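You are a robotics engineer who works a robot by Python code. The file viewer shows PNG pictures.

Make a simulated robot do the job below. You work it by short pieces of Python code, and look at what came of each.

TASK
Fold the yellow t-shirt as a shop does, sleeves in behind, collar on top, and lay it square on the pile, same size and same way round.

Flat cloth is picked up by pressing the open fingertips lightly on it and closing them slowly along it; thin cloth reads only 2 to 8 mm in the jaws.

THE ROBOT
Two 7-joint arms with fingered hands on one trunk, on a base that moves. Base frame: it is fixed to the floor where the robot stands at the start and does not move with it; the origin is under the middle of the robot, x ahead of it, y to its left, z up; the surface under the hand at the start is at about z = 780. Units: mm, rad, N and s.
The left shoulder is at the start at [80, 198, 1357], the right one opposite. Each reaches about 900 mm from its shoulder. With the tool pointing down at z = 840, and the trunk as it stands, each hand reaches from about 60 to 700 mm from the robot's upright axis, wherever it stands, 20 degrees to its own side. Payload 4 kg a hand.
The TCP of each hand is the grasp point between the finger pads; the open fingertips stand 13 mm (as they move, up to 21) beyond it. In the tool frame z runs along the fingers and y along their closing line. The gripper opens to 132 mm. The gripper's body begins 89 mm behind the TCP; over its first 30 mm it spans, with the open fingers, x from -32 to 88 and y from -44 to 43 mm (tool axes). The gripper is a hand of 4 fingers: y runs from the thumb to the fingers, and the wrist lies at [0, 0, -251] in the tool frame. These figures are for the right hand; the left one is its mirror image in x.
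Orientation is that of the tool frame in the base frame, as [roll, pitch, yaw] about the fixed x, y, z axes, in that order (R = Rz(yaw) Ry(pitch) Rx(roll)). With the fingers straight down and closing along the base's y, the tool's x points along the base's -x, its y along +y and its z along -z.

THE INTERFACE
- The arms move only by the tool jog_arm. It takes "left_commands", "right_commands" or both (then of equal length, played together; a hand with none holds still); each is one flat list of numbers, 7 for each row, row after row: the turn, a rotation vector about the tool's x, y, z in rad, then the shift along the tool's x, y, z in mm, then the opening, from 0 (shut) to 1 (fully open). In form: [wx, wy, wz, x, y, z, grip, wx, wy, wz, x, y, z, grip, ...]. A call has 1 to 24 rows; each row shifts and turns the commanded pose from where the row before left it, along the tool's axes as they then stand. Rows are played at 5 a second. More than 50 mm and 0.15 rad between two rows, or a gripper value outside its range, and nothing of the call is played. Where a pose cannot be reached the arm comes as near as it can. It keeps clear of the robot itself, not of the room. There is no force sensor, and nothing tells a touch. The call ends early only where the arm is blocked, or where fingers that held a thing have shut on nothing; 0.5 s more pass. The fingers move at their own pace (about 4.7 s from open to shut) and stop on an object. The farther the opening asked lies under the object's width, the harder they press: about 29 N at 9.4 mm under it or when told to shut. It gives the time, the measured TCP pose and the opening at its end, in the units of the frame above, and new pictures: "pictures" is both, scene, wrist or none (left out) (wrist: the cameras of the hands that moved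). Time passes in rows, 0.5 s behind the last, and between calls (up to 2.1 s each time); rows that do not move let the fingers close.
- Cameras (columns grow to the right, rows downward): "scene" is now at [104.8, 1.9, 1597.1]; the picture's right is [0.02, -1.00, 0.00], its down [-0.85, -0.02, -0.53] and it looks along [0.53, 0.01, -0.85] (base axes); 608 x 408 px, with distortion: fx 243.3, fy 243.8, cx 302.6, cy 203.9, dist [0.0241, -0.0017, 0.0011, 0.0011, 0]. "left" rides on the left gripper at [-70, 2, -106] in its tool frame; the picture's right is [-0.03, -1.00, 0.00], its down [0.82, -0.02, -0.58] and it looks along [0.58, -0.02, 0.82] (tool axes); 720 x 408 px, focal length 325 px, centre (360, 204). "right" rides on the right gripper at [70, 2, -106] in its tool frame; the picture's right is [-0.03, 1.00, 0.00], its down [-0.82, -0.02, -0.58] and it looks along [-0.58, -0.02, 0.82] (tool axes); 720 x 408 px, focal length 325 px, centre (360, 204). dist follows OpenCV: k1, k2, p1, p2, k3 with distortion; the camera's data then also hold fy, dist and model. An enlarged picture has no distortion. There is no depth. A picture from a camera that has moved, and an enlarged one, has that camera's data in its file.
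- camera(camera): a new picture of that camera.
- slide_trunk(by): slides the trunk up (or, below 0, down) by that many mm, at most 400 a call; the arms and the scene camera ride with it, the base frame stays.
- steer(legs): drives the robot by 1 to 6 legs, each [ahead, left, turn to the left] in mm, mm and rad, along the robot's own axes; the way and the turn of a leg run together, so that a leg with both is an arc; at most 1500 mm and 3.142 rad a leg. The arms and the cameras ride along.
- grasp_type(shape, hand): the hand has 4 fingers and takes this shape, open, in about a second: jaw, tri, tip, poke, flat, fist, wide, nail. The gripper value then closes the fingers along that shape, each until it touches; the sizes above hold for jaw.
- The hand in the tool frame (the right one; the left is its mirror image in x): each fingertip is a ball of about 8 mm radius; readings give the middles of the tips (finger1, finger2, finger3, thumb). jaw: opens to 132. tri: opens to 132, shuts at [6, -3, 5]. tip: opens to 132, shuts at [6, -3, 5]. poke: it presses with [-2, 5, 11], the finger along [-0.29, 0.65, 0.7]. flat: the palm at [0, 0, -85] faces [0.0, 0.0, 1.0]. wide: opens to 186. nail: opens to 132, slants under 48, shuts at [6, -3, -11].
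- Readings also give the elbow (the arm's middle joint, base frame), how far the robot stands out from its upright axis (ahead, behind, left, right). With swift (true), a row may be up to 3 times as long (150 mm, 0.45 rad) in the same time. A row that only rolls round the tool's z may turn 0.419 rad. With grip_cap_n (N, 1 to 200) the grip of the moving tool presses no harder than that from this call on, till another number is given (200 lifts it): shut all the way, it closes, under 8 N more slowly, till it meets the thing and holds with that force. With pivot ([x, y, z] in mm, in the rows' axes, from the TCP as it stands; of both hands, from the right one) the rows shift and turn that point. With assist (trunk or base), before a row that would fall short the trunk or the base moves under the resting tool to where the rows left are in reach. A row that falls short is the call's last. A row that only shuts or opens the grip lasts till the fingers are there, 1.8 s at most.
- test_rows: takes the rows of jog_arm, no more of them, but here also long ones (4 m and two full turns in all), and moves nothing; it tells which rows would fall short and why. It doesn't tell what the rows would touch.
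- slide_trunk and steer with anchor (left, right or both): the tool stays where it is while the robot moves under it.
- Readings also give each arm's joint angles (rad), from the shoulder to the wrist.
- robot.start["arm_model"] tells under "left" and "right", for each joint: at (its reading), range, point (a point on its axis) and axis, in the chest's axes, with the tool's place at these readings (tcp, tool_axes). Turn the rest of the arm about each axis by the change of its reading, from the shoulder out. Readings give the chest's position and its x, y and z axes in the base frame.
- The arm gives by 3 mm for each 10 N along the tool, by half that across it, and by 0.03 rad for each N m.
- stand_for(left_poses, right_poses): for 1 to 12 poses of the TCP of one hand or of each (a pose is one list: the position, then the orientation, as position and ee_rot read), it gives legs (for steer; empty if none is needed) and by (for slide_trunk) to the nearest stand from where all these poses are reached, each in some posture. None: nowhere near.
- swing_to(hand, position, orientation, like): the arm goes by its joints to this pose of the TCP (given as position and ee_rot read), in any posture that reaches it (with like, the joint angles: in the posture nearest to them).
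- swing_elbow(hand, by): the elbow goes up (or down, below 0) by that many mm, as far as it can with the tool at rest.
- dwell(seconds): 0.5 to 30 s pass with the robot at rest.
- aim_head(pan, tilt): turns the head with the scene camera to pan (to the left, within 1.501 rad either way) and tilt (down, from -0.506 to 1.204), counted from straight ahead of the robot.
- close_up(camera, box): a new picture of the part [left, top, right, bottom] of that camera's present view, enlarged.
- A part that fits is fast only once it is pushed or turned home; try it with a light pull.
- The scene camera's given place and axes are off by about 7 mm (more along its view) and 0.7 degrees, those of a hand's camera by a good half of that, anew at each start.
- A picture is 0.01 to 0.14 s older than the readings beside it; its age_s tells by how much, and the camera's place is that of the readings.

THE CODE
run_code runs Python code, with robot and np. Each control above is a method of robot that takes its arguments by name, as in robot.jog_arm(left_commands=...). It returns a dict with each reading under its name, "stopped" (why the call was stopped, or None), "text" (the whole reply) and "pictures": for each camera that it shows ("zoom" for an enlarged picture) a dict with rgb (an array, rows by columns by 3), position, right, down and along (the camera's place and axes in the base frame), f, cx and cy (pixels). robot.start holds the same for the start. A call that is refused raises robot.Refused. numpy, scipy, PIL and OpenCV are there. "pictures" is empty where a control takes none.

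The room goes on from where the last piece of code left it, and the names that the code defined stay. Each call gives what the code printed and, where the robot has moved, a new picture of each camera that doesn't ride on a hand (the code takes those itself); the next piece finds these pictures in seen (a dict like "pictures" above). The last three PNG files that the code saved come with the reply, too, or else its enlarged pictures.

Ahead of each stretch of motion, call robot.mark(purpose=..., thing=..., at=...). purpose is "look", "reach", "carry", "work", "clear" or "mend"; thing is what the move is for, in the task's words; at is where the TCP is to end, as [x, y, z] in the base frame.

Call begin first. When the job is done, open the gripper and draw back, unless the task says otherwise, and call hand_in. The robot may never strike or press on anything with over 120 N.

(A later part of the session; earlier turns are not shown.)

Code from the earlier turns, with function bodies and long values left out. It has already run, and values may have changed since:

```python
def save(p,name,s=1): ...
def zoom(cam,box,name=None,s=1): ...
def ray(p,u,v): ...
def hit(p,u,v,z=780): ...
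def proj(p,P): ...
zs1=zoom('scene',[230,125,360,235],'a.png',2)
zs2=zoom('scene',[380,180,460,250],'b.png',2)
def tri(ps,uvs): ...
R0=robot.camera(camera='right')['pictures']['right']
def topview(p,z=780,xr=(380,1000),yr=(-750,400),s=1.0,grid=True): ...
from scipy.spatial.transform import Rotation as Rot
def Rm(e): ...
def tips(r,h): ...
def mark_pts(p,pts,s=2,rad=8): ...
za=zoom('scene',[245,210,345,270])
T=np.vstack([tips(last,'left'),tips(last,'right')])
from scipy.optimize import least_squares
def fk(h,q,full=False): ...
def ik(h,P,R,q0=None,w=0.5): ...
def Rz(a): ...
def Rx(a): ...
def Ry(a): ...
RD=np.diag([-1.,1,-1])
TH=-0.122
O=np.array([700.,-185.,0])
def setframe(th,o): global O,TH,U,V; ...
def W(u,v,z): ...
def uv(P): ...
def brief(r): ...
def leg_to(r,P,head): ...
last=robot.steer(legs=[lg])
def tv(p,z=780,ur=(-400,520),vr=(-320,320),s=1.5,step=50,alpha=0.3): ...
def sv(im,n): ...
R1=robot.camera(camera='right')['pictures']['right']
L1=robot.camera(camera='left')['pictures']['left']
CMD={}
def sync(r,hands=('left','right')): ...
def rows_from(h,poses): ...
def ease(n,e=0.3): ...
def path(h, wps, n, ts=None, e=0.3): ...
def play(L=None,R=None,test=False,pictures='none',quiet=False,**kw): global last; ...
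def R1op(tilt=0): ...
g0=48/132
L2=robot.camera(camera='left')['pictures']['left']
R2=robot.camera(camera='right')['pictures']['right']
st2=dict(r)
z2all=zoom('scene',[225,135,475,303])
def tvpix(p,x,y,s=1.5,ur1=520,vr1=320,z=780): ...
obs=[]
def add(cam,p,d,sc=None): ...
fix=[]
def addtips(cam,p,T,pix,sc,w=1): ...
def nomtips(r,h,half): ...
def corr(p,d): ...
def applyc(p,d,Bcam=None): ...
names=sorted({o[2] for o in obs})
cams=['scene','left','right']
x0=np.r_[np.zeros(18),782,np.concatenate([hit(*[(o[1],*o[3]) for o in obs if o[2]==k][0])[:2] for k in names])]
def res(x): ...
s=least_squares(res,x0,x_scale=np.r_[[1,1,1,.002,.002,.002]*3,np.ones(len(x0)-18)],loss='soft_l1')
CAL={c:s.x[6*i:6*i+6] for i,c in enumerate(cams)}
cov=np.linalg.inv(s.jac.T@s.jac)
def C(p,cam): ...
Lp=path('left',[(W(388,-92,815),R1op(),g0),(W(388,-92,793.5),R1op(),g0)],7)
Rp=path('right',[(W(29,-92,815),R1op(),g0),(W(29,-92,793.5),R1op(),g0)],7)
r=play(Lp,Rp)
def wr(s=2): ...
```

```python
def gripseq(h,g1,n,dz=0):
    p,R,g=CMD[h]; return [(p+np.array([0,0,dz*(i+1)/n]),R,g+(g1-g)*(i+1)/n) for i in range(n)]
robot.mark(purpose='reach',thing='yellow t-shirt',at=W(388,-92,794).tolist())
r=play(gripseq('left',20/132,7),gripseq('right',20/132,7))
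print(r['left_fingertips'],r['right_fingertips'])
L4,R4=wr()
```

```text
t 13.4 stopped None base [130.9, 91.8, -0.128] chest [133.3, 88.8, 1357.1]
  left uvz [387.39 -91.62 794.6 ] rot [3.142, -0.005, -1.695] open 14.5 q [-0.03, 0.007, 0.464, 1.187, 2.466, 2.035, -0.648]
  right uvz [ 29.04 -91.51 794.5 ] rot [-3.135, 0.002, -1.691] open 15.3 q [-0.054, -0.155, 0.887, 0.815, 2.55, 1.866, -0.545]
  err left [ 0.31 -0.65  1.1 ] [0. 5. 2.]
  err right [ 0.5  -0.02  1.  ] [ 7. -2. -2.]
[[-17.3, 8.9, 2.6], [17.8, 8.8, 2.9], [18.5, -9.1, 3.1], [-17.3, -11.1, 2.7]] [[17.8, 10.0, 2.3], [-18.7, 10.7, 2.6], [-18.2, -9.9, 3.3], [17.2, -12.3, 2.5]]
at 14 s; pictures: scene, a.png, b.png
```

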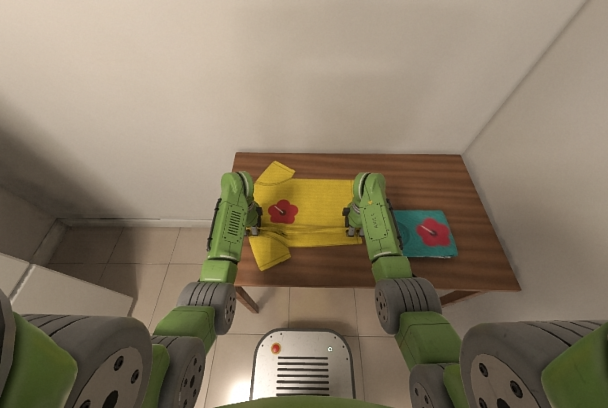

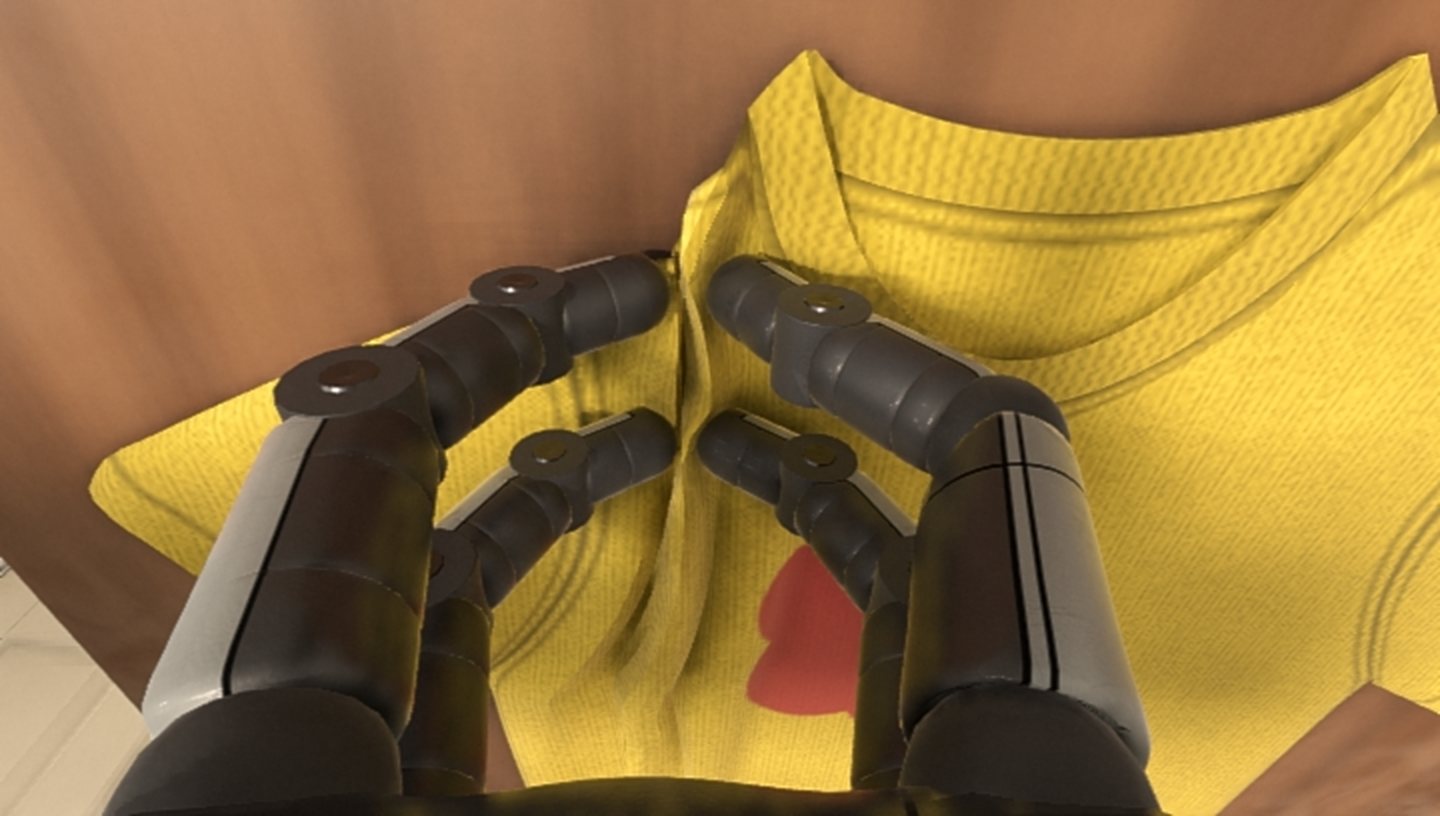

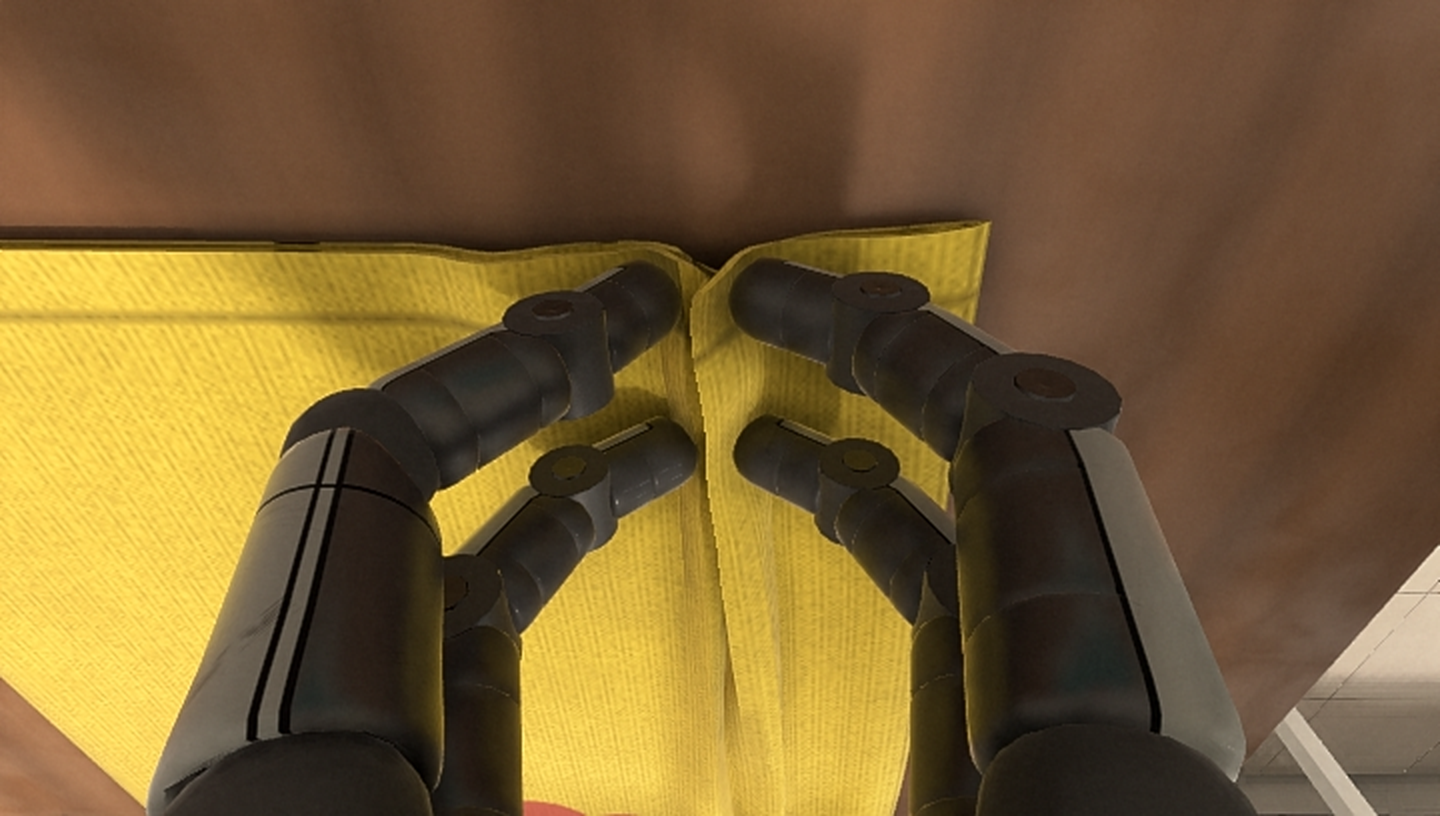

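```python
r=play(gripseq('left',0,1),gripseq('right',0,1))
print(r['left_fingertips'],r['right_fingertips'])
robot.mark(purpose='work',thing='yellow t-shirt',at=W(388,-92,870).tolist())
UL,UR=388,29
def both(wps,n,ts=None,e=0.3,**kw):
    Lp=path('left',[(W(UL+du,v,z),R1op(t),g) for (du,v,z,t,g) in wps],n,ts,e)
    Rp=path('right',[(W(UR+du,v,z),R1op(t),g) for (du,v,z,t,g) in wps],n,ts,e)
    m=np.maximum(np.abs(rows_from('left',Lp)).max(0),np.abs(rows_from('right',Rp)).max(0)); print('max step',m)
    return play(Lp,Rp,**kw)
r=both([(0,-92,870,0.1,0)],7)
L5,R5=wr()
z=zoom('scene',[225,135,475,303],'c.png',2)
```

```text
t 14.8 stopped None base [130.8, 91.8, -0.128] chest [133.3, 88.8, 1357.1]
  left uvz [387.3 -91.6 794.6] rot [3.142, -0.005, -1.695] open 10.1 q [-0.03, 0.007, 0.464, 1.187, 2.466, 2.037, -0.648]
  right uvz [ 29.06 -91.41 794.4 ] rot [-3.136, 0.002, -1.691] open 11.5 q [-0.052, -0.155, 0.887, 0.813, 2.55, 1.866, -0.545]
  err left [ 0.31 -0.75  1.1 ] [0. 5. 2.]
  err right [ 0.6  -0.02  0.9 ] [ 6. -2. -2.]
[[-18.1, 8.4, 3.0], [18.5, 7.0, 1.3], [18.3, -8.3, 3.1], [-19.7, -9.0, 3.4]] [[18.2, 7.7, 2.3], [-18.3, 9.0, 3.1], [-18.3, -7.7, 2.5], [18.0, -9.1, 2.4]]
max step [ 0.02  0.    0.    0.    0.96 13.82  0.  ]
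t 16.6 stopped None base [130.8, 91.8, -0.128] chest [133.6, 88.8, 1360.3]
  left uvz [387.78 -91.76 870.4 ] rot [-3.049, -0.002, -1.693] open 10.1 q [-0.033, -0.096, 0.567, 1.421, 2.328, 2.255, -0.775]
  right uvz [ 29.  -91.9 870.5] rot [-3.042, -0.002, -1.693] open 11.5 q [-0.059, -0.344, 1.112, 0.97, 2.47, 2.005, -0.611]
  err left [ 0.21 -0.25  0.4 ] [-7.  2.  0.]
  err right [ 0.1  -0.02  0.5 ] [-0.  2.  0.]
at 17 s; pictures: scene, a.png, b.png, c.png
```

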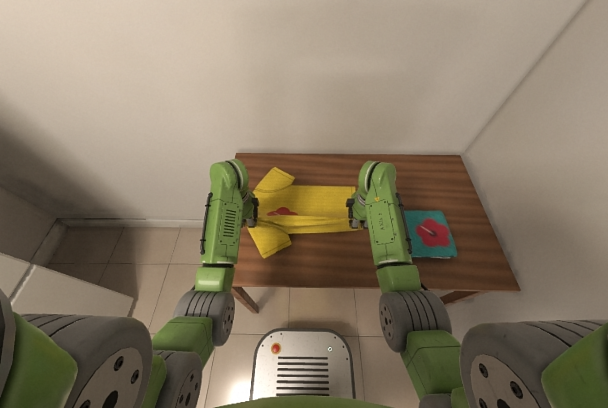

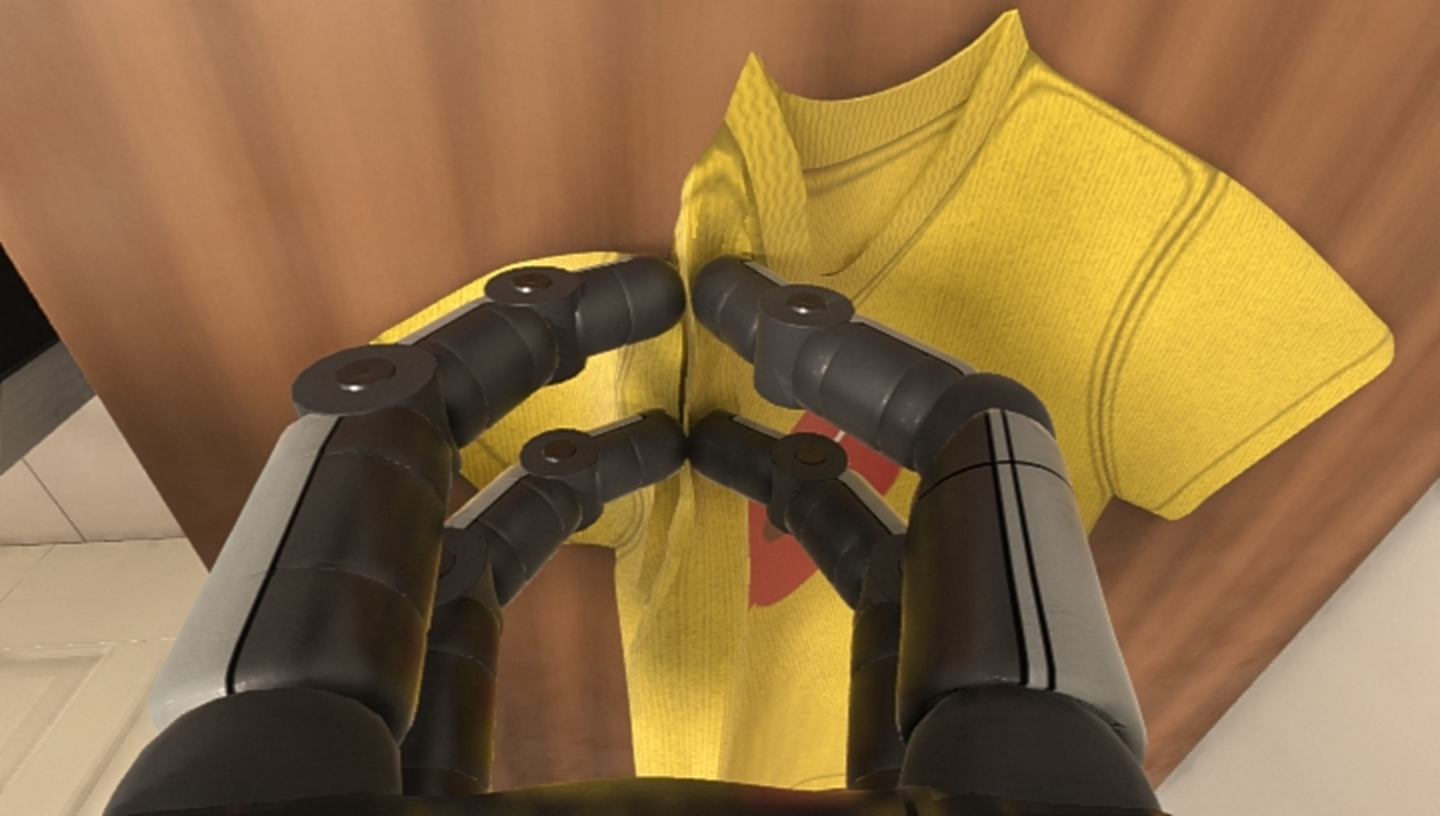

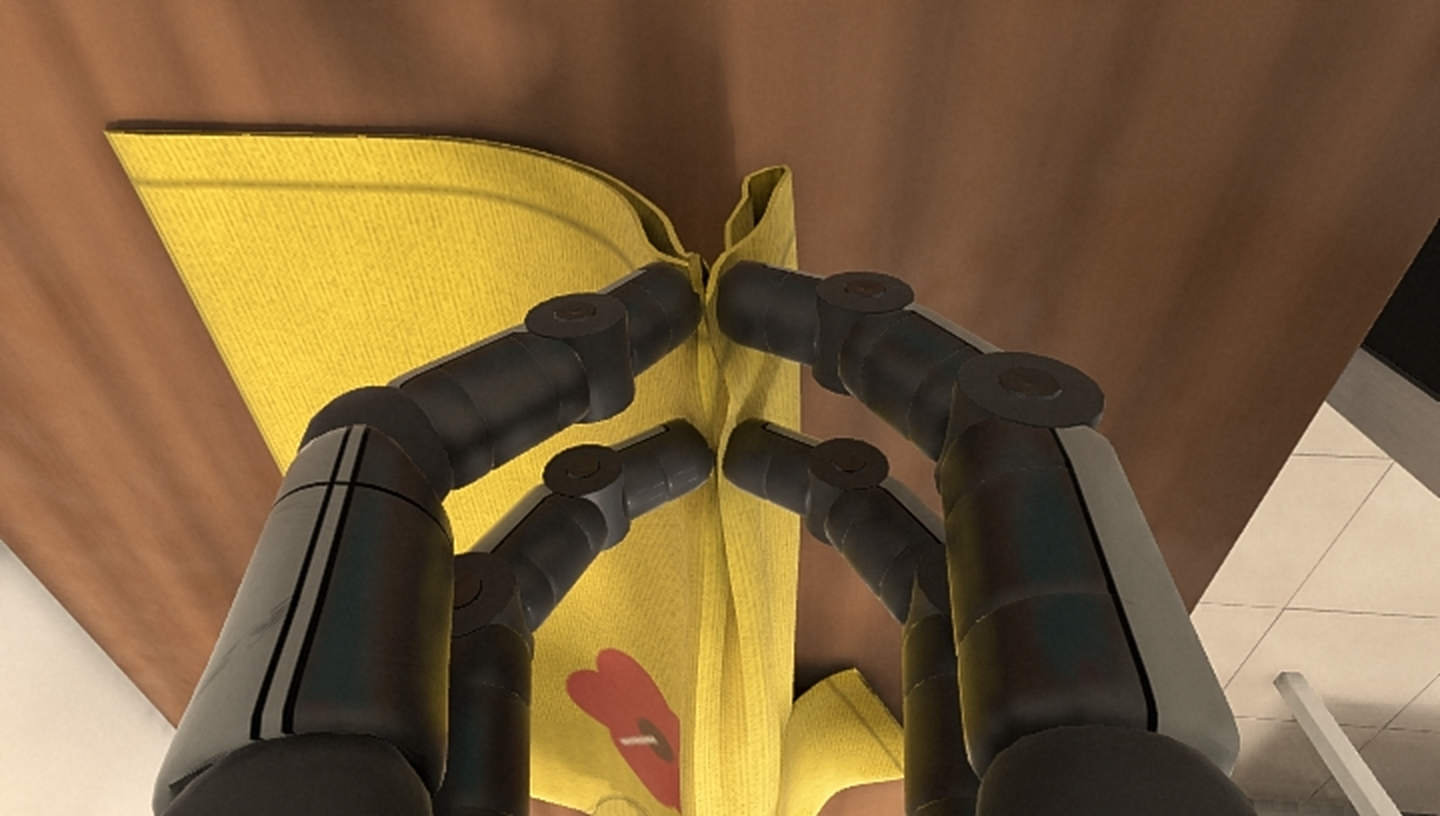

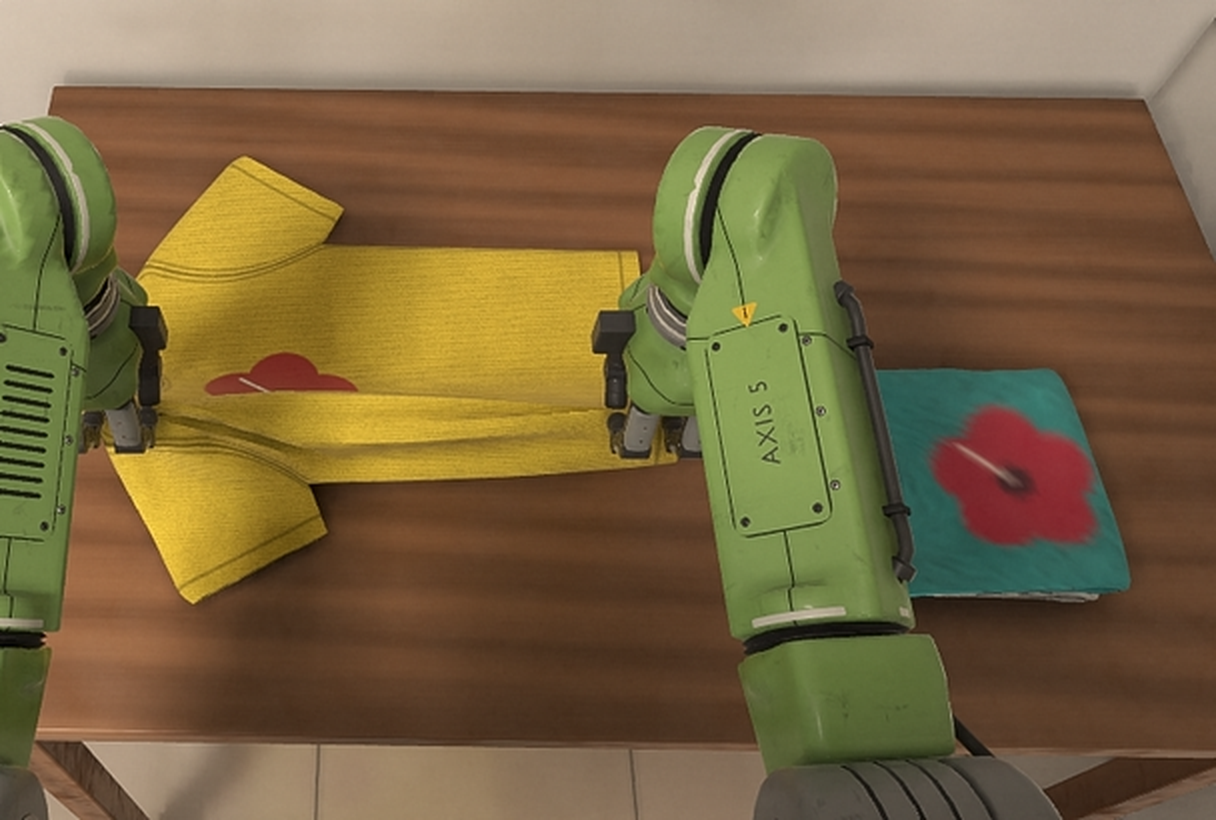

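```python
def segdist(p1,q1,p2,q2):
    t=np.linspace(0,1,15)[:,None]; a=p1+(q1-p1)*t; b=p2+(q2-p2)*t
    return np.linalg.norm(a[:,None]-b[None],axis=2).min()
def armsegs(h,q):
    P,R,pts=fk(h,q,True); return [(pts[3],pts[4]),(pts[4],pts[5]),(pts[5],P-R[:,2]*89)]
def clear(ql,qr): return min(segdist(*a,*b) for a in armsegs('left',ql) for b in armsegs('right',qr))
def op3R(phi,tl,tr,ul=0,ur=0):
    # outward tilts tl (far, left hand), tr (near, right hand); ul, ur: wrist towards -u
    return Rz(phi)@Rx(ul)@Ry(tl)@RD, Rz(phi)@Rx(ur)@Ry(-tr)@RD
bx,by,bh=last['robot x, y, heading']
def try3(a,l,phi,tl,tr,sep=124,z=797):
    Rl,Rr=op3R(phi,tl,tr); d=Rz(phi)@np.array([sep/2,0,0]); c=np.array([a,l,z])
    ql,el=ik('left',c+d-[0,0,1360],Rl,[-.2,0,.6,1.1,2.4,2.1,-2.2]); qr,er=ik('right',c-d-[0,0,1360],Rr,[-.3,-.3,1,.9,2.4,2,.5])
    B=np.array([bx,by,0]); Rb=Rz(bh)
    print('--',a,l,round(np.degrees(phi)),round(np.degrees(tl)),round(np.degrees(tr)),'ik',round(el,1),round(er,1),'clear',round(clear(ql,qr)),ql,qr)
    r=robot.test_rows(left_commands=rows_from('left',[(B+Rb@(c+d),Rb@Rl,0)]).ravel().tolist(),right_commands=rows_from('right',[(B+Rb@(c-d),Rb@Rr,0)]).ravel().tolist())
    print(r['text'][:420].split('left fingertips at')[0])
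d=np.radians
for args in [(480,-40,d(0),0,0),(480,-40,d(25),0,0),(480,-40,d(25),d(5),d(5)),(480,-40,d(35),d(4),d(4)),(480,-40,d(45),0,0),(480,-40,d(60),0,0),(480,-40,0,d(5),d(25))]:
    try3(*args)
```

```text
-- 480 -40 0 0 0 ik 0.0 0.0 clear 58 [-0.47  0.49  0.25  0.73  2.59  1.78 -1.65] [-0.44 -0.31  0.87  1.03  2.51  1.94  1.37]
every row is in reach

-- 480 -40 25 0 0 ik 0.0 0.0 clear 95 [-0.43  0.4   0.3   0.82  2.56  1.84 -1.28] [-0.36 -0.35  0.93  1.    2.52  1.93  0.88]
every row is in reach

-- 480 -40 25 5 5 ik 0.0 0.0 clear 125 [-0.4   0.48  0.25  0.74  2.61  1.86 -1.33] [-0.36 -0.43  0.92  1.1   2.58  1.82  0.92]
every row is in reach

-- 480 -40 35 4 4 ik 0.0 0.0 clear 134 [-0.39  0.4   0.29  0.82  2.6   1.89 -1.18] [-0.32 -0.41  0.94  1.05  2.58  1.84  0.7 ]
every row is in reach

-- 480 -40 45 0 0 ik 0.0 0.0 clear 115 [-0.41  0.31  0.33  0.92  2.53  1.9  -0.98] [-0.31 -0.34  0.96  0.95  2.53  1.9   0.48]
every row is in reach

-- 480 -40 60 0 0 ik 0.0 0.0 clear 123 [-0.4   0.24  0.35  1.    2.51  1.94 -0.75] [-0.27 -0.31  0.97  0.89  2.54  1.89  0.19]
every row is in reach

-- 480 -40 0 5 25 ik 0.0 0.0 clear 127 [-0.46  0.64  0.16  0.61  2.62  1.79 -1.68] [-0.6  -0.58  0.78  1.37  2.48  1.43  1.8 ]
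every row is in reach
at 17 s; pictures: scene
```

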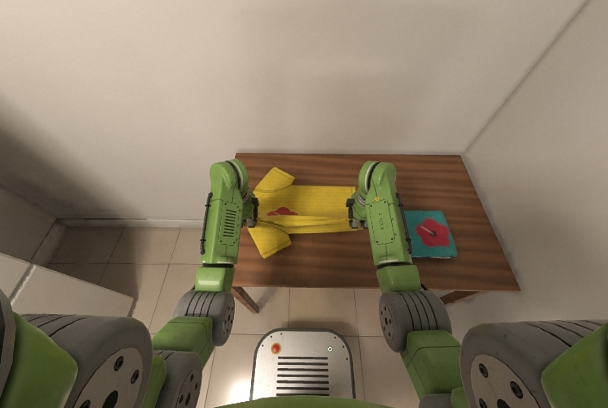

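```python
AL=d(30); CC=W(200,-10,0)
U2=Rz(AL)@U; V2=Rz(AL)@V
def W2(u,v,z): return CC+u*U2+v*V2+np.array([0,0,z])
def R2op(t,al=None): return Rz(AL if al is None else al)@R1op(t)
def tochest(r,P,R):
    A=np.array(r['chest axes']).T; return A.T@(P-np.array(r['chest position'])),A.T@R
for h,u in(('left',163),('right',-196)):
    q=last[h+'_joint angles']
    for v,z,t in[(-85,1165,0.5),(-85,1165,0.7),(-85,1165,0.9),(-80,1130,0.7),(0,1040,0.6),(90,960,0.55),(0,880,0.5),(-85,797,0.5),(-85,797,0.7),(-130,860,0.5)]:
        q,e=ik(h,*tochest(last,W2(u,v,z),R2op(t)),q); P,R,pts=fk(h,q,True)
        print(h,v,z,t,q,round(e,1),'elbow',pts[3].round(),'wrist',pts[5].round())
```

```text
left -85 1165 0.5 [-0.61 -0.7   1.66  1.47  1.3   2.86 -0.52] 15.8 elbow [ 120.  169. -195.] wrist [307.  39.  12.]
left -85 1165 0.7 [-0.74 -0.69  1.57  1.53  1.19  2.75 -0.42] 0.0 elbow [ 113.  166. -208.] wrist [283.  13.  -3.]
left -85 1165 0.9 [-0.86 -0.67  1.37  1.69  1.18  2.51 -0.19] 0.0 elbow [ 100.  173. -237.] wrist [253.  -5. -39.]
left -80 1130 0.7 [-0.72 -0.66  1.41  1.62  1.32  2.63 -0.28] 0.0 elbow [ 107.  173. -231.] wrist [287.  16. -38.]
left 0 1040 0.6 [-0.42 -0.43  1.06  1.59  1.83  2.27 -0.09] 0.0 elbow [ 131.  174. -267.] wrist [ 374.   66. -112.]
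left 90 960 0.55 [-0.21 -0.18  0.8   1.38  2.16  1.92  0.04] 0.0 elbow [ 175.  177. -280.] wrist [ 461.  116. -185.]
left 0 880 0.5 [-0.37 -0.36  0.7   1.49  2.18  1.82  0.28] 0.0 elbow [ 109.  186. -303.] wrist [ 392.   77. -259.]
left -85 797 0.5 [-0.6  -0.43  0.55  1.49  2.18  1.66  0.66] 0.0 elbow [  66.  206. -315.] wrist [ 319.   34. -342.]
left -85 797 0.7 [-0.73 -0.44  0.48  1.47  1.99  1.59  0.9 ] 0.0 elbow [  59.  216. -318.] wrist [ 283.   13. -371.]
left -130 860 0.5 [-0.75 -0.57  0.71  1.63  2.03  1.95  0.58] 0.0 elbow [  55.  219. -302.] wrist [ 280.   11. -279.]
right -85 1165 0.5 [ 0.19  0.    1.51  0.76  2.59  2.36 -1.43] 0.0 elbow [ 246. -229. -142.] wrist [ 499. -276.   26.]
right -85 1165 0.7 [ 0.25 -0.15  1.42  1.03  2.86  2.17 -1.32] 0.0 elbow [ 221. -234. -180.] wrist [ 463. -297.   -2.]
right -85 1165 0.9 [ 0.3   0.6  -0.21  2.24  2.86  2.39 -1.3 ] 5.9 elbow [ 262. -255. -280.] wrist [ 434. -310.  -32.]
right -80 1130 0.7 [ 0.24  0.65 -0.23  2.14  2.6   2.58 -1.48] 0.0 elbow [ 276. -247. -272.] wrist [ 468. -295.  -37.]
right 0 1040 0.6 [ 0.1   0.73 -0.32  1.8   2.77  2.09 -1.21] 0.0 elbow [ 289. -218. -265.] wrist [ 554. -244. -112.]
right 90 960 0.55 [-0.03  0.86 -0.21  1.19  2.86  1.62 -0.96] 11.6 elbow [ 336. -190. -222.] wrist [ 640. -180. -178.]
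right 0 880 0.5 [ 0.05  0.6  -0.21  1.4   2.86  1.65 -1.06] 11.4 elbow [ 270. -206. -281.] wrist [ 575. -221. -251.]
right -85 797 0.5 [ 0.11  0.38 -0.21  1.49  2.86  1.55 -1.09] 27.2 elbow [ 205. -212. -315.] wrist [ 510. -246. -323.]
right -85 797 0.7 [ 0.07  0.29 -0.21  1.6   2.86  1.4  -0.96] 58.9 elbow [ 175. -205. -325.] wrist [ 482. -227. -329.]
right -130 860 0.5 [ 0.23  0.29 -0.21  1.79  2.86  1.83 -1.3 ] 9.6 elbow [ 172. -220. -326.] wrist [ 466. -290. -271.]
at 17 s; pictures: none, as the robot has not moved
```

```python
zp=zoom('scene',[385,195,475,265])
fs=tvpix(z2all,1177,624); fr=tvpix(R1,1217,628) if False else None
# flower centre of the pile from two cameras (picked in the first frame's top views)
O_new=O.copy(); setframe(TH,[700,-185,0])
fs=tvpix(z2all,1177,624); fr=tvpix(R1,1217,628)
cs=tvpix(z2all,1265,478); cr=tvpix(R1,1317,473)
setframe(TH,O_new)
for a,b in((fs,fr),(cs,cr)):
    X,e=tri([C(z2all,'scene'),C(R1,'right')],[a,b]); print(uv(X),e)
ims=[tv(C(p,c),z=803,ur=(-380,-40),vr=(-240,40),s=2,step=20) for p,c in((zp,'scene'),(R0,'right'),(R1,'right'),(zs2,'scene'))]
sv(np.vstack([np.hstack(ims[:2]),np.hstack(ims[2:])]),'a.png')
for cz in (1360,1430):
  for x in (340,370,400):
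    for z,t in((1160,0.5),(1160,0.7),(1160,0.9),(797,0.5),(797,0.7)):
        q,e=ik('left',np.array([x,130,z-cz]),Ry(-t)@Rz(np.pi/2)@RD,last['left_joint angles'])
        q2,e2=ik('right',np.array([x,-229,z-cz]),Ry(-t)@Rz(np.pi/2)@RD,last['right_joint angles'])
        print(cz,x,z,t,q,round(e,1),q2,round(e2,1))
```

```text
[-245.29 -112.2   810.85] [array([-0.1, -0.2]), array([-0.1, -0.3])]
[-300.37  -21.47  812.84] [array([-0.2, -0.3]), array([-0.3, -0.4])]
1360 340 1160 0.5 [-0.45 -1.15  1.58  2.09  1.65  2.82 -0.97] 0.0 [ 0.22 -1.15  1.53  2.16  2.01  2.82 -1.39] 0.0
1360 340 1160 0.7 [-0.6  -0.98  1.19  2.39  1.7   2.57 -0.72] 0.0 [ 0.31 -1.14  1.22  2.44  2.49  2.32 -1.04] 0.0
1360 340 1160 0.9 [-0.81 -1.05  0.93  2.57  1.82  2.1  -0.23] 0.0 [ 0.47 -1.15  1.    2.57  2.86  1.97 -0.95] 11.4
1360 340 797 0.5 [-0.45 -0.72  0.29  1.96  2.55  1.28  0.16] 0.0 [ 0.17 -0.49 -0.2   2.25  2.86  1.26 -0.54] 4.7
1360 340 797 0.7 [-0.6  -0.77  0.21  1.95  2.37  1.    0.56] 0.0 [ 0.05 -0.6  -0.2   2.2   2.86  0.82 -0.21] 16.8
1360 370 1160 0.5 [-0.38 -1.09  1.64  1.94  1.78  2.71 -0.91] 0.0 [ 0.18 -1.15  1.65  1.99  2.14  2.64 -1.21] 0.0
1360 370 1160 0.7 [-0.48 -0.87  1.21  2.27  1.78  2.56 -0.78] 0.0 [ 0.24 -1.08  1.31  2.29  2.45  2.31 -0.99] 0.0
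1360 370 1160 0.9 [-0.62 -0.73  0.79  2.57  1.85  2.25 -0.51] 0.0 [ 0.32 -0.98  0.91  2.55  2.75  1.96 -0.84] 0.0
1360 370 797 0.5 [-0.38 -0.64  0.3   1.9   2.58  1.3   0.06] 0.0 [ 0.17 -0.41 -0.19  2.19  2.86  1.3  -0.55] 1.4
1360 370 797 0.7 [-0.48 -0.7   0.23  1.9   2.47  0.98  0.4 ] 0.0 [ 0.06 -0.51 -0.21  2.17  2.86  0.89 -0.25] 15.4
1360 400 1160 0.5 [-0.32 -0.95  1.65  1.79  1.81  2.71 -0.94] 0.0 [ 0.15 -1.    1.66  1.83  2.11  2.66 -1.22] 0.0
1360 400 1160 0.7 [-0.4  -0.76  1.22  2.16  1.84  2.56 -0.82] 0.0 [ 0.19 -1.    1.38  2.14  2.43  2.3  -0.96] 0.0
1360 400 1160 0.9 [-0.5  -0.6   0.77  2.49  1.93  2.27 -0.59] 0.0 [ 0.25 -0.93  1.01  2.41  2.69  1.96 -0.79] 0.0
1360 400 797 0.5 [-0.32 -0.56  0.32  1.83  2.6   1.32 -0.01] 0.0 [ 0.15 -0.56  0.27  1.88  2.86  1.3  -0.54] 0.0
1360 400 797 0.7 [-0.4  -0.63  0.25  1.85  2.54  0.98  0.29] 0.0 [ 0.07 -0.42 -0.21  2.13  2.86  0.95 -0.28] 13.8
1430 340 1160 0.5 [-0.45 -0.93  1.11  2.26  1.86  2.59 -0.75] 0.0 [ 0.22 -1.15  1.24  2.24  2.39  2.32 -1.02] 0.0
1430 340 1160 0.7 [-0.6  -0.79  0.67  2.57  1.92  2.3  -0.46] 0.0 [ 0.31 -1.12  0.89  2.49  2.71  1.93 -0.86] 0.0
1430 340 1160 0.9 [-0.81 -1.06  0.64  2.57  2.    1.75  0.12] 0.0 [ 0.26 -1.15  0.72  2.57  2.86  1.55 -0.68] 15.9
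1430 340 797 0.5 [-0.45 -0.63  0.22  1.73  2.59  1.04  0.29] 0.0 [ 0.1  -0.44 -0.21  2.    2.86  1.01 -0.35] 11.8
1430 340 797 0.7 [-0.6  -0.65  0.14  1.71  2.33  0.8   0.76] 0.0 [ 0.04 -1.15  1.08  1.04  2.86  0.3   0.09] 17.5
1430 370 1160 0.5 [-0.38 -0.84  1.15  2.14  1.89  2.59 -0.8 ] 0.0 [ 0.18 -1.11  1.35  2.07  2.39  2.29 -0.97] 0.0
1430 370 1160 0.7 [-0.48 -0.69  0.7   2.47  1.98  2.31 -0.55] 0.0 [ 0.24 -1.06  1.    2.35  2.65  1.96 -0.82] 0.0
1430 370 1160 0.9 [-0.62 -0.85  0.55  2.57  2.11  1.78 -0.09] 0.0 [ 0.26 -0.99  0.63  2.57  2.86  1.59 -0.68] 4.4
1430 370 797 0.5 [-0.38 -0.56  0.24  1.68  2.63  1.05  0.19] 0.0 [ 0.1  -0.36 -0.21  1.95  2.86  1.06 -0.38] 9.8
1430 370 797 0.7 [-0.48 -0.59  0.16  1.67  2.44  0.77  0.59] 0.0 [ 0.03 -0.45 -0.19  1.88  2.86  0.63 -0.09] 17.6
1430 400 1160 0.5 [-0.32 -0.74  1.16  2.02  1.92  2.59 -0.83] 0.0 [ 0.15 -1.02  1.41  1.92  2.38  2.29 -0.95] 0.0
1430 400 1160 0.7 [-0.4  -0.61  0.74  2.37  2.04  2.3  -0.6 ] 0.0 [ 0.19 -0.99  1.08  2.21  2.62  1.98 -0.79] 0.0
1430 400 1160 0.9 [-0.5  -0.65  0.46  2.55  2.17  1.85 -0.24] 0.0 [ 0.25 -0.94  0.73  2.44  2.86  1.6  -0.68] 0.0
1430 400 797 0.5 [-0.32 -0.48  0.25  1.62  2.66  1.07  0.12] 0.0 [ 0.1  -0.27 -0.21  1.89  2.86  1.09 -0.39] 7.9
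1430 400 797 0.7 [-0.4  -0.53  0.18  1.62  2.52  0.76  0.46] 0.0 [ 0.03 -0.37 -0.2   1.85  2.86  0.68 -0.12] 17.0
at 17 s; pictures: a.png
```

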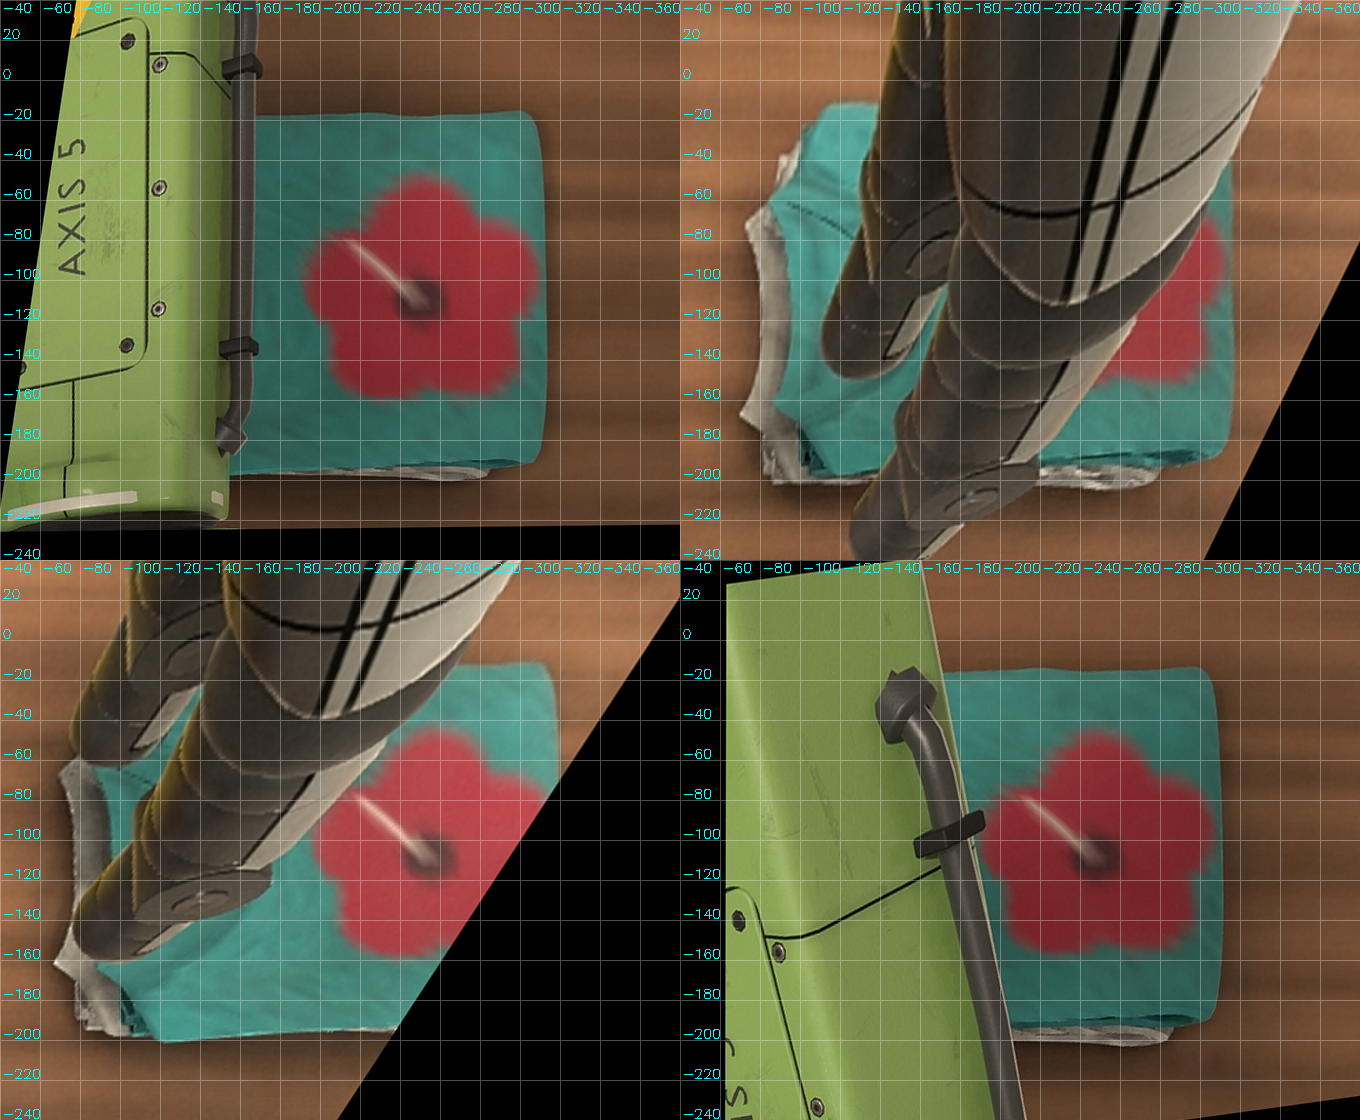

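```python
robot.mark(purpose='work',thing='yellow t-shirt',at=W(UL-25,-205,1160).tolist())
wps=[(-10,-125,1010,0.4,0),(-25,-205,1160,0.65,0)]
both(wps,20,test=True)
r=both(wps,20)
L6,R6=wr()
z=zoom('scene',[150,100,475,330],'c.png',2)
```

```text
max step [ 0.04  0.    0.    1.83  1.11 20.11  0.  ]
every row is in reach
left fingertips at the last pose, as now bent (base frame): [[532.0, 217.0, 1153.0], [527.0, 181.0, 1155.0], [540.0, 180.0, 1163.0], [545.0, 216.0, 1164.0]]
right fingertips at the last pose, as now bent (base frame): [[481.0, -175.0, 1153.0], [486.0, -139.0, 1152.0], [498.0, -141.0, 1162.0], [495.0, -177.0, 1163.0]]
max step [ 0.04  0.    0.    1.83  1.11 20.11  0.  ]
t 21.2 stopped None base [130.8, 91.8, -0.128] chest [131.4, 89.0, 1360.8]
  left uvz [ 362.57 -204.53 1160.9 ] rot [-2.494, -0.002, -1.693] open 9.7 q [-0.251, -0.859, 1.293, 2.19, 1.885, 2.63, -0.951]
  right uvz [   4.53 -206.78 1160.1 ] rot [-2.489, 0.002, -1.691] open 10.7 q [0.023, -0.967, 1.342, 2.196, 2.192, 2.48, -0.984]
  err left [ 0.41 -0.48  0.9 ] [-2.  2. -1.]
  err right [-1.7   0.75  0.1 ] [ 3. -3. -0.]
at 22 s; pictures: scene, a.png, b.png, c.png
```

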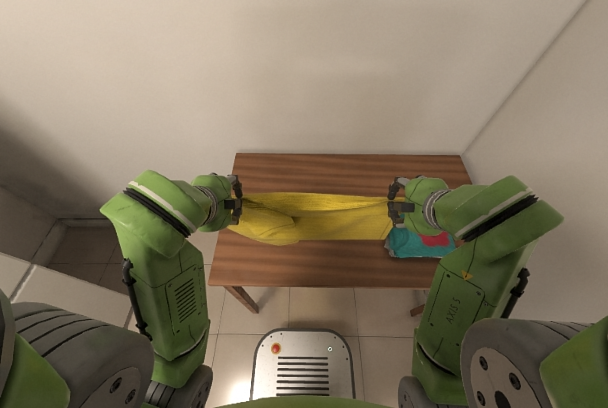

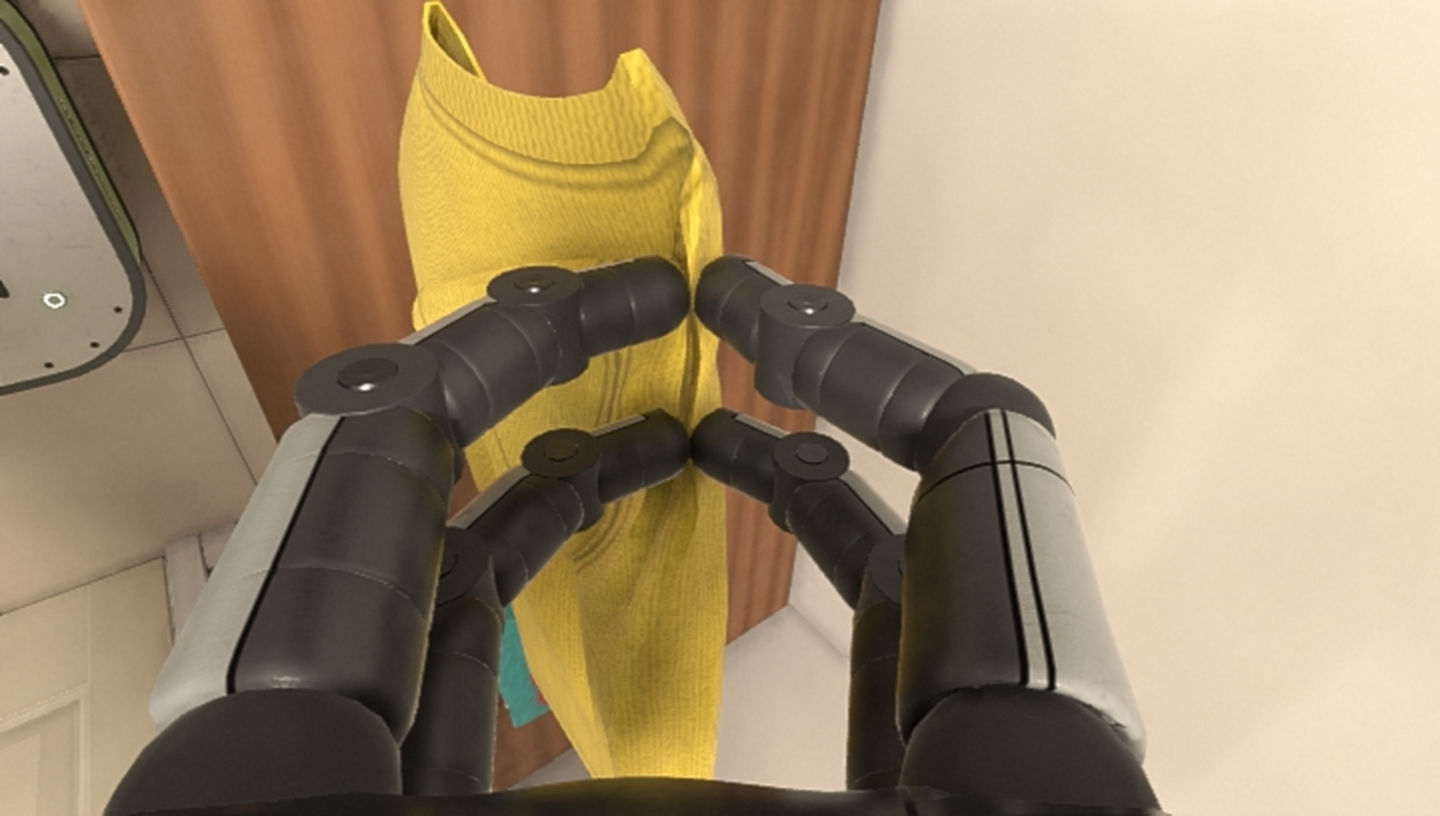

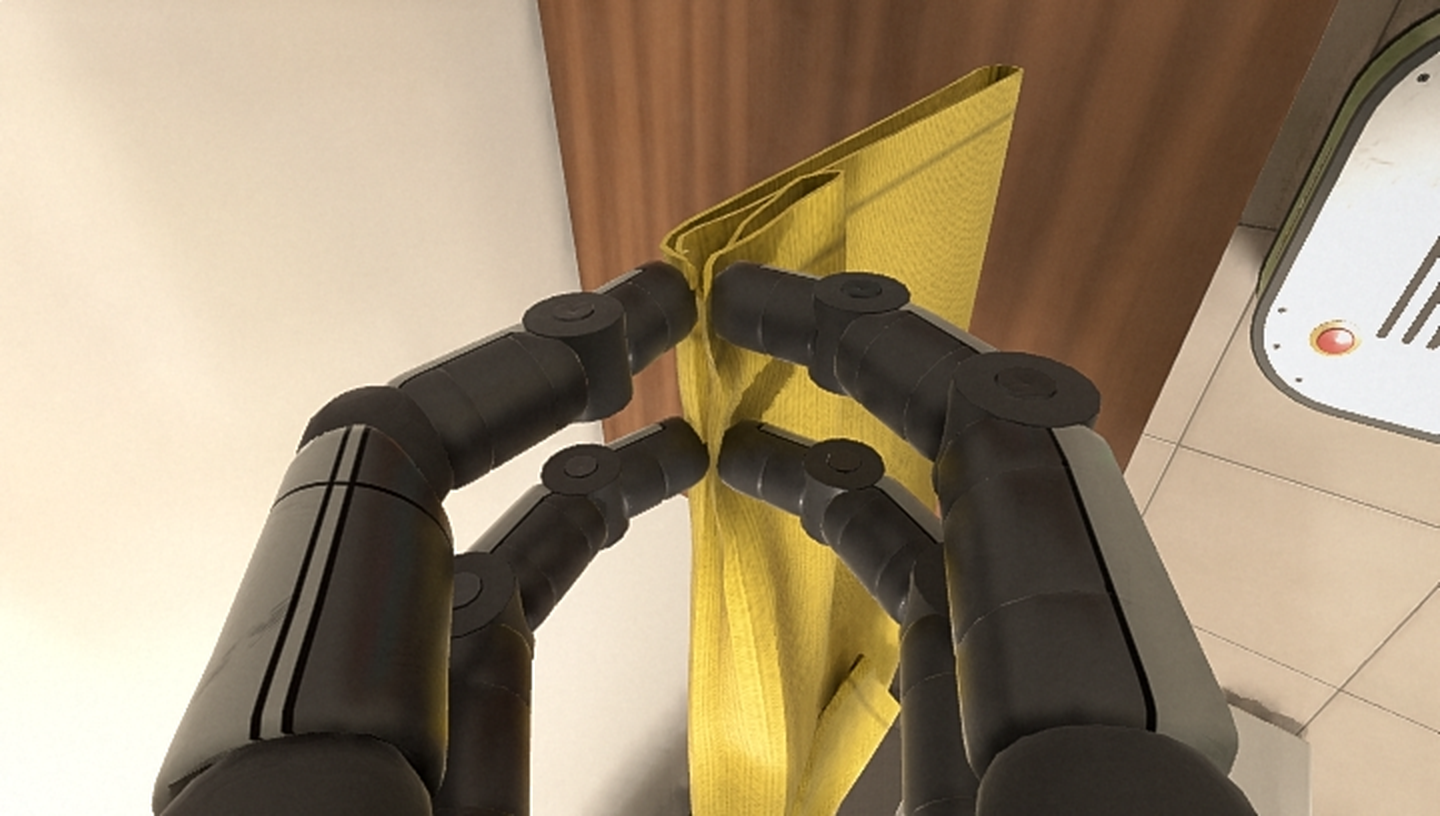

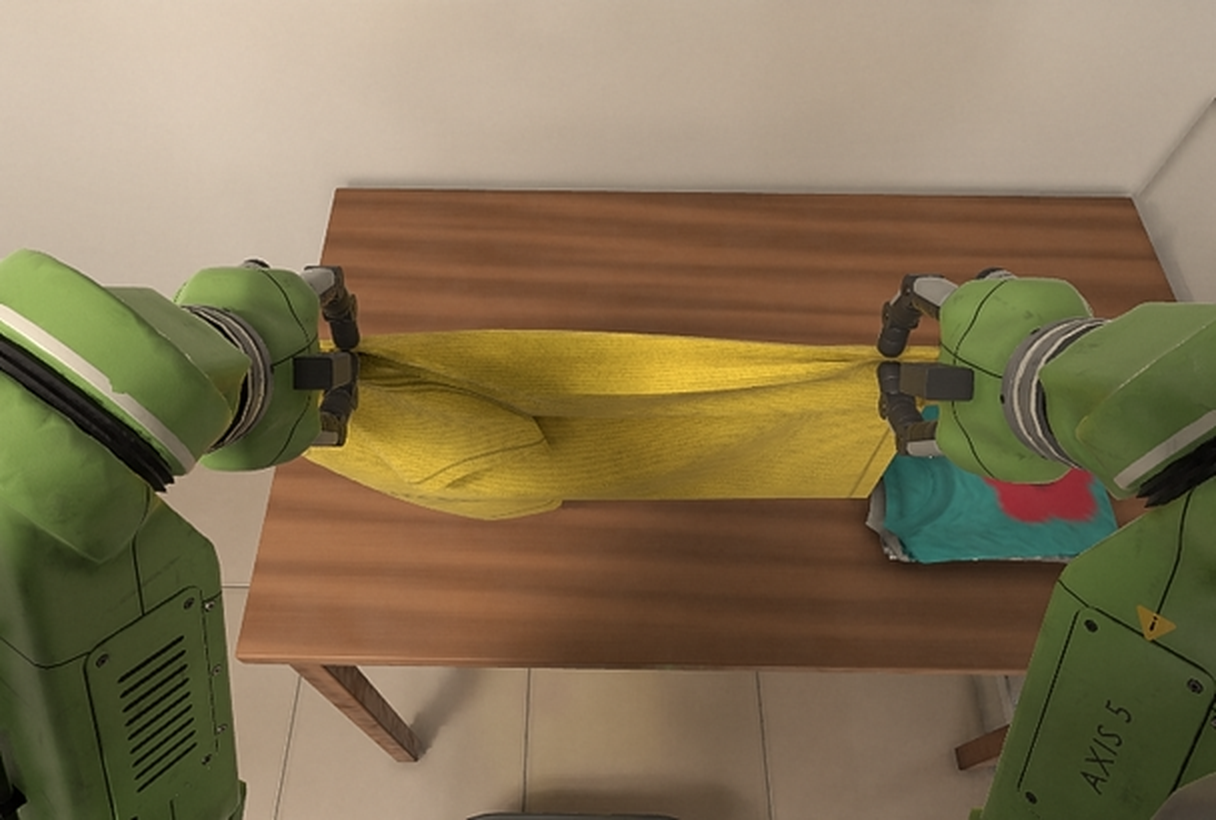

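```python
zc=C(z,'scene')
X,e=tri([zc,C(R6,'right')],[(868/2,497/2),(1020/2,70/2)]); print('far hem corner',uv(X),e)
def hitv(p,x,y,v):
    dd=ray(p,x,y); o=np.array(p['position']); t=(v-uv(o)[1])/(dd@V); return uv(o+t*dd)
for v in(-215,-200,-185,-170): print(v,hitv(zc,492/2,519/2,v),hitv(zc,562/2,505/2,v),hitv(zc,562/2,498/2,v))
z6=zoom('scene',[215,180,335,260],'a.png',2)
z6l=zoom('left',[170,0,400,130],'b.png',1.5)
z6r=zoom('right',[320,60,520,180],'c.png',1.5)
```

```text
far hem corner [ -27.7  -196.19  942.95] [array([-0., -0.]), array([ 0.1, -0. ])]
-215 [ 274.98 -215.    934.69] [ 218.4  -215.    964.81] [ 218.26 -215.    978.38]
-200 [ 278.79 -200.    897.34] [ 219.01 -200.    929.16] [ 218.87 -200.    943.51]
-185 [ 282.61 -185.    860.  ] [ 219.63 -185.    893.52] [ 219.48 -185.    908.63]
-170 [ 286.43 -170.    822.65] [ 220.25 -170.    857.87] [ 220.09 -170.    873.75]
at 22 s; pictures: a.png, b.png, c.png
```

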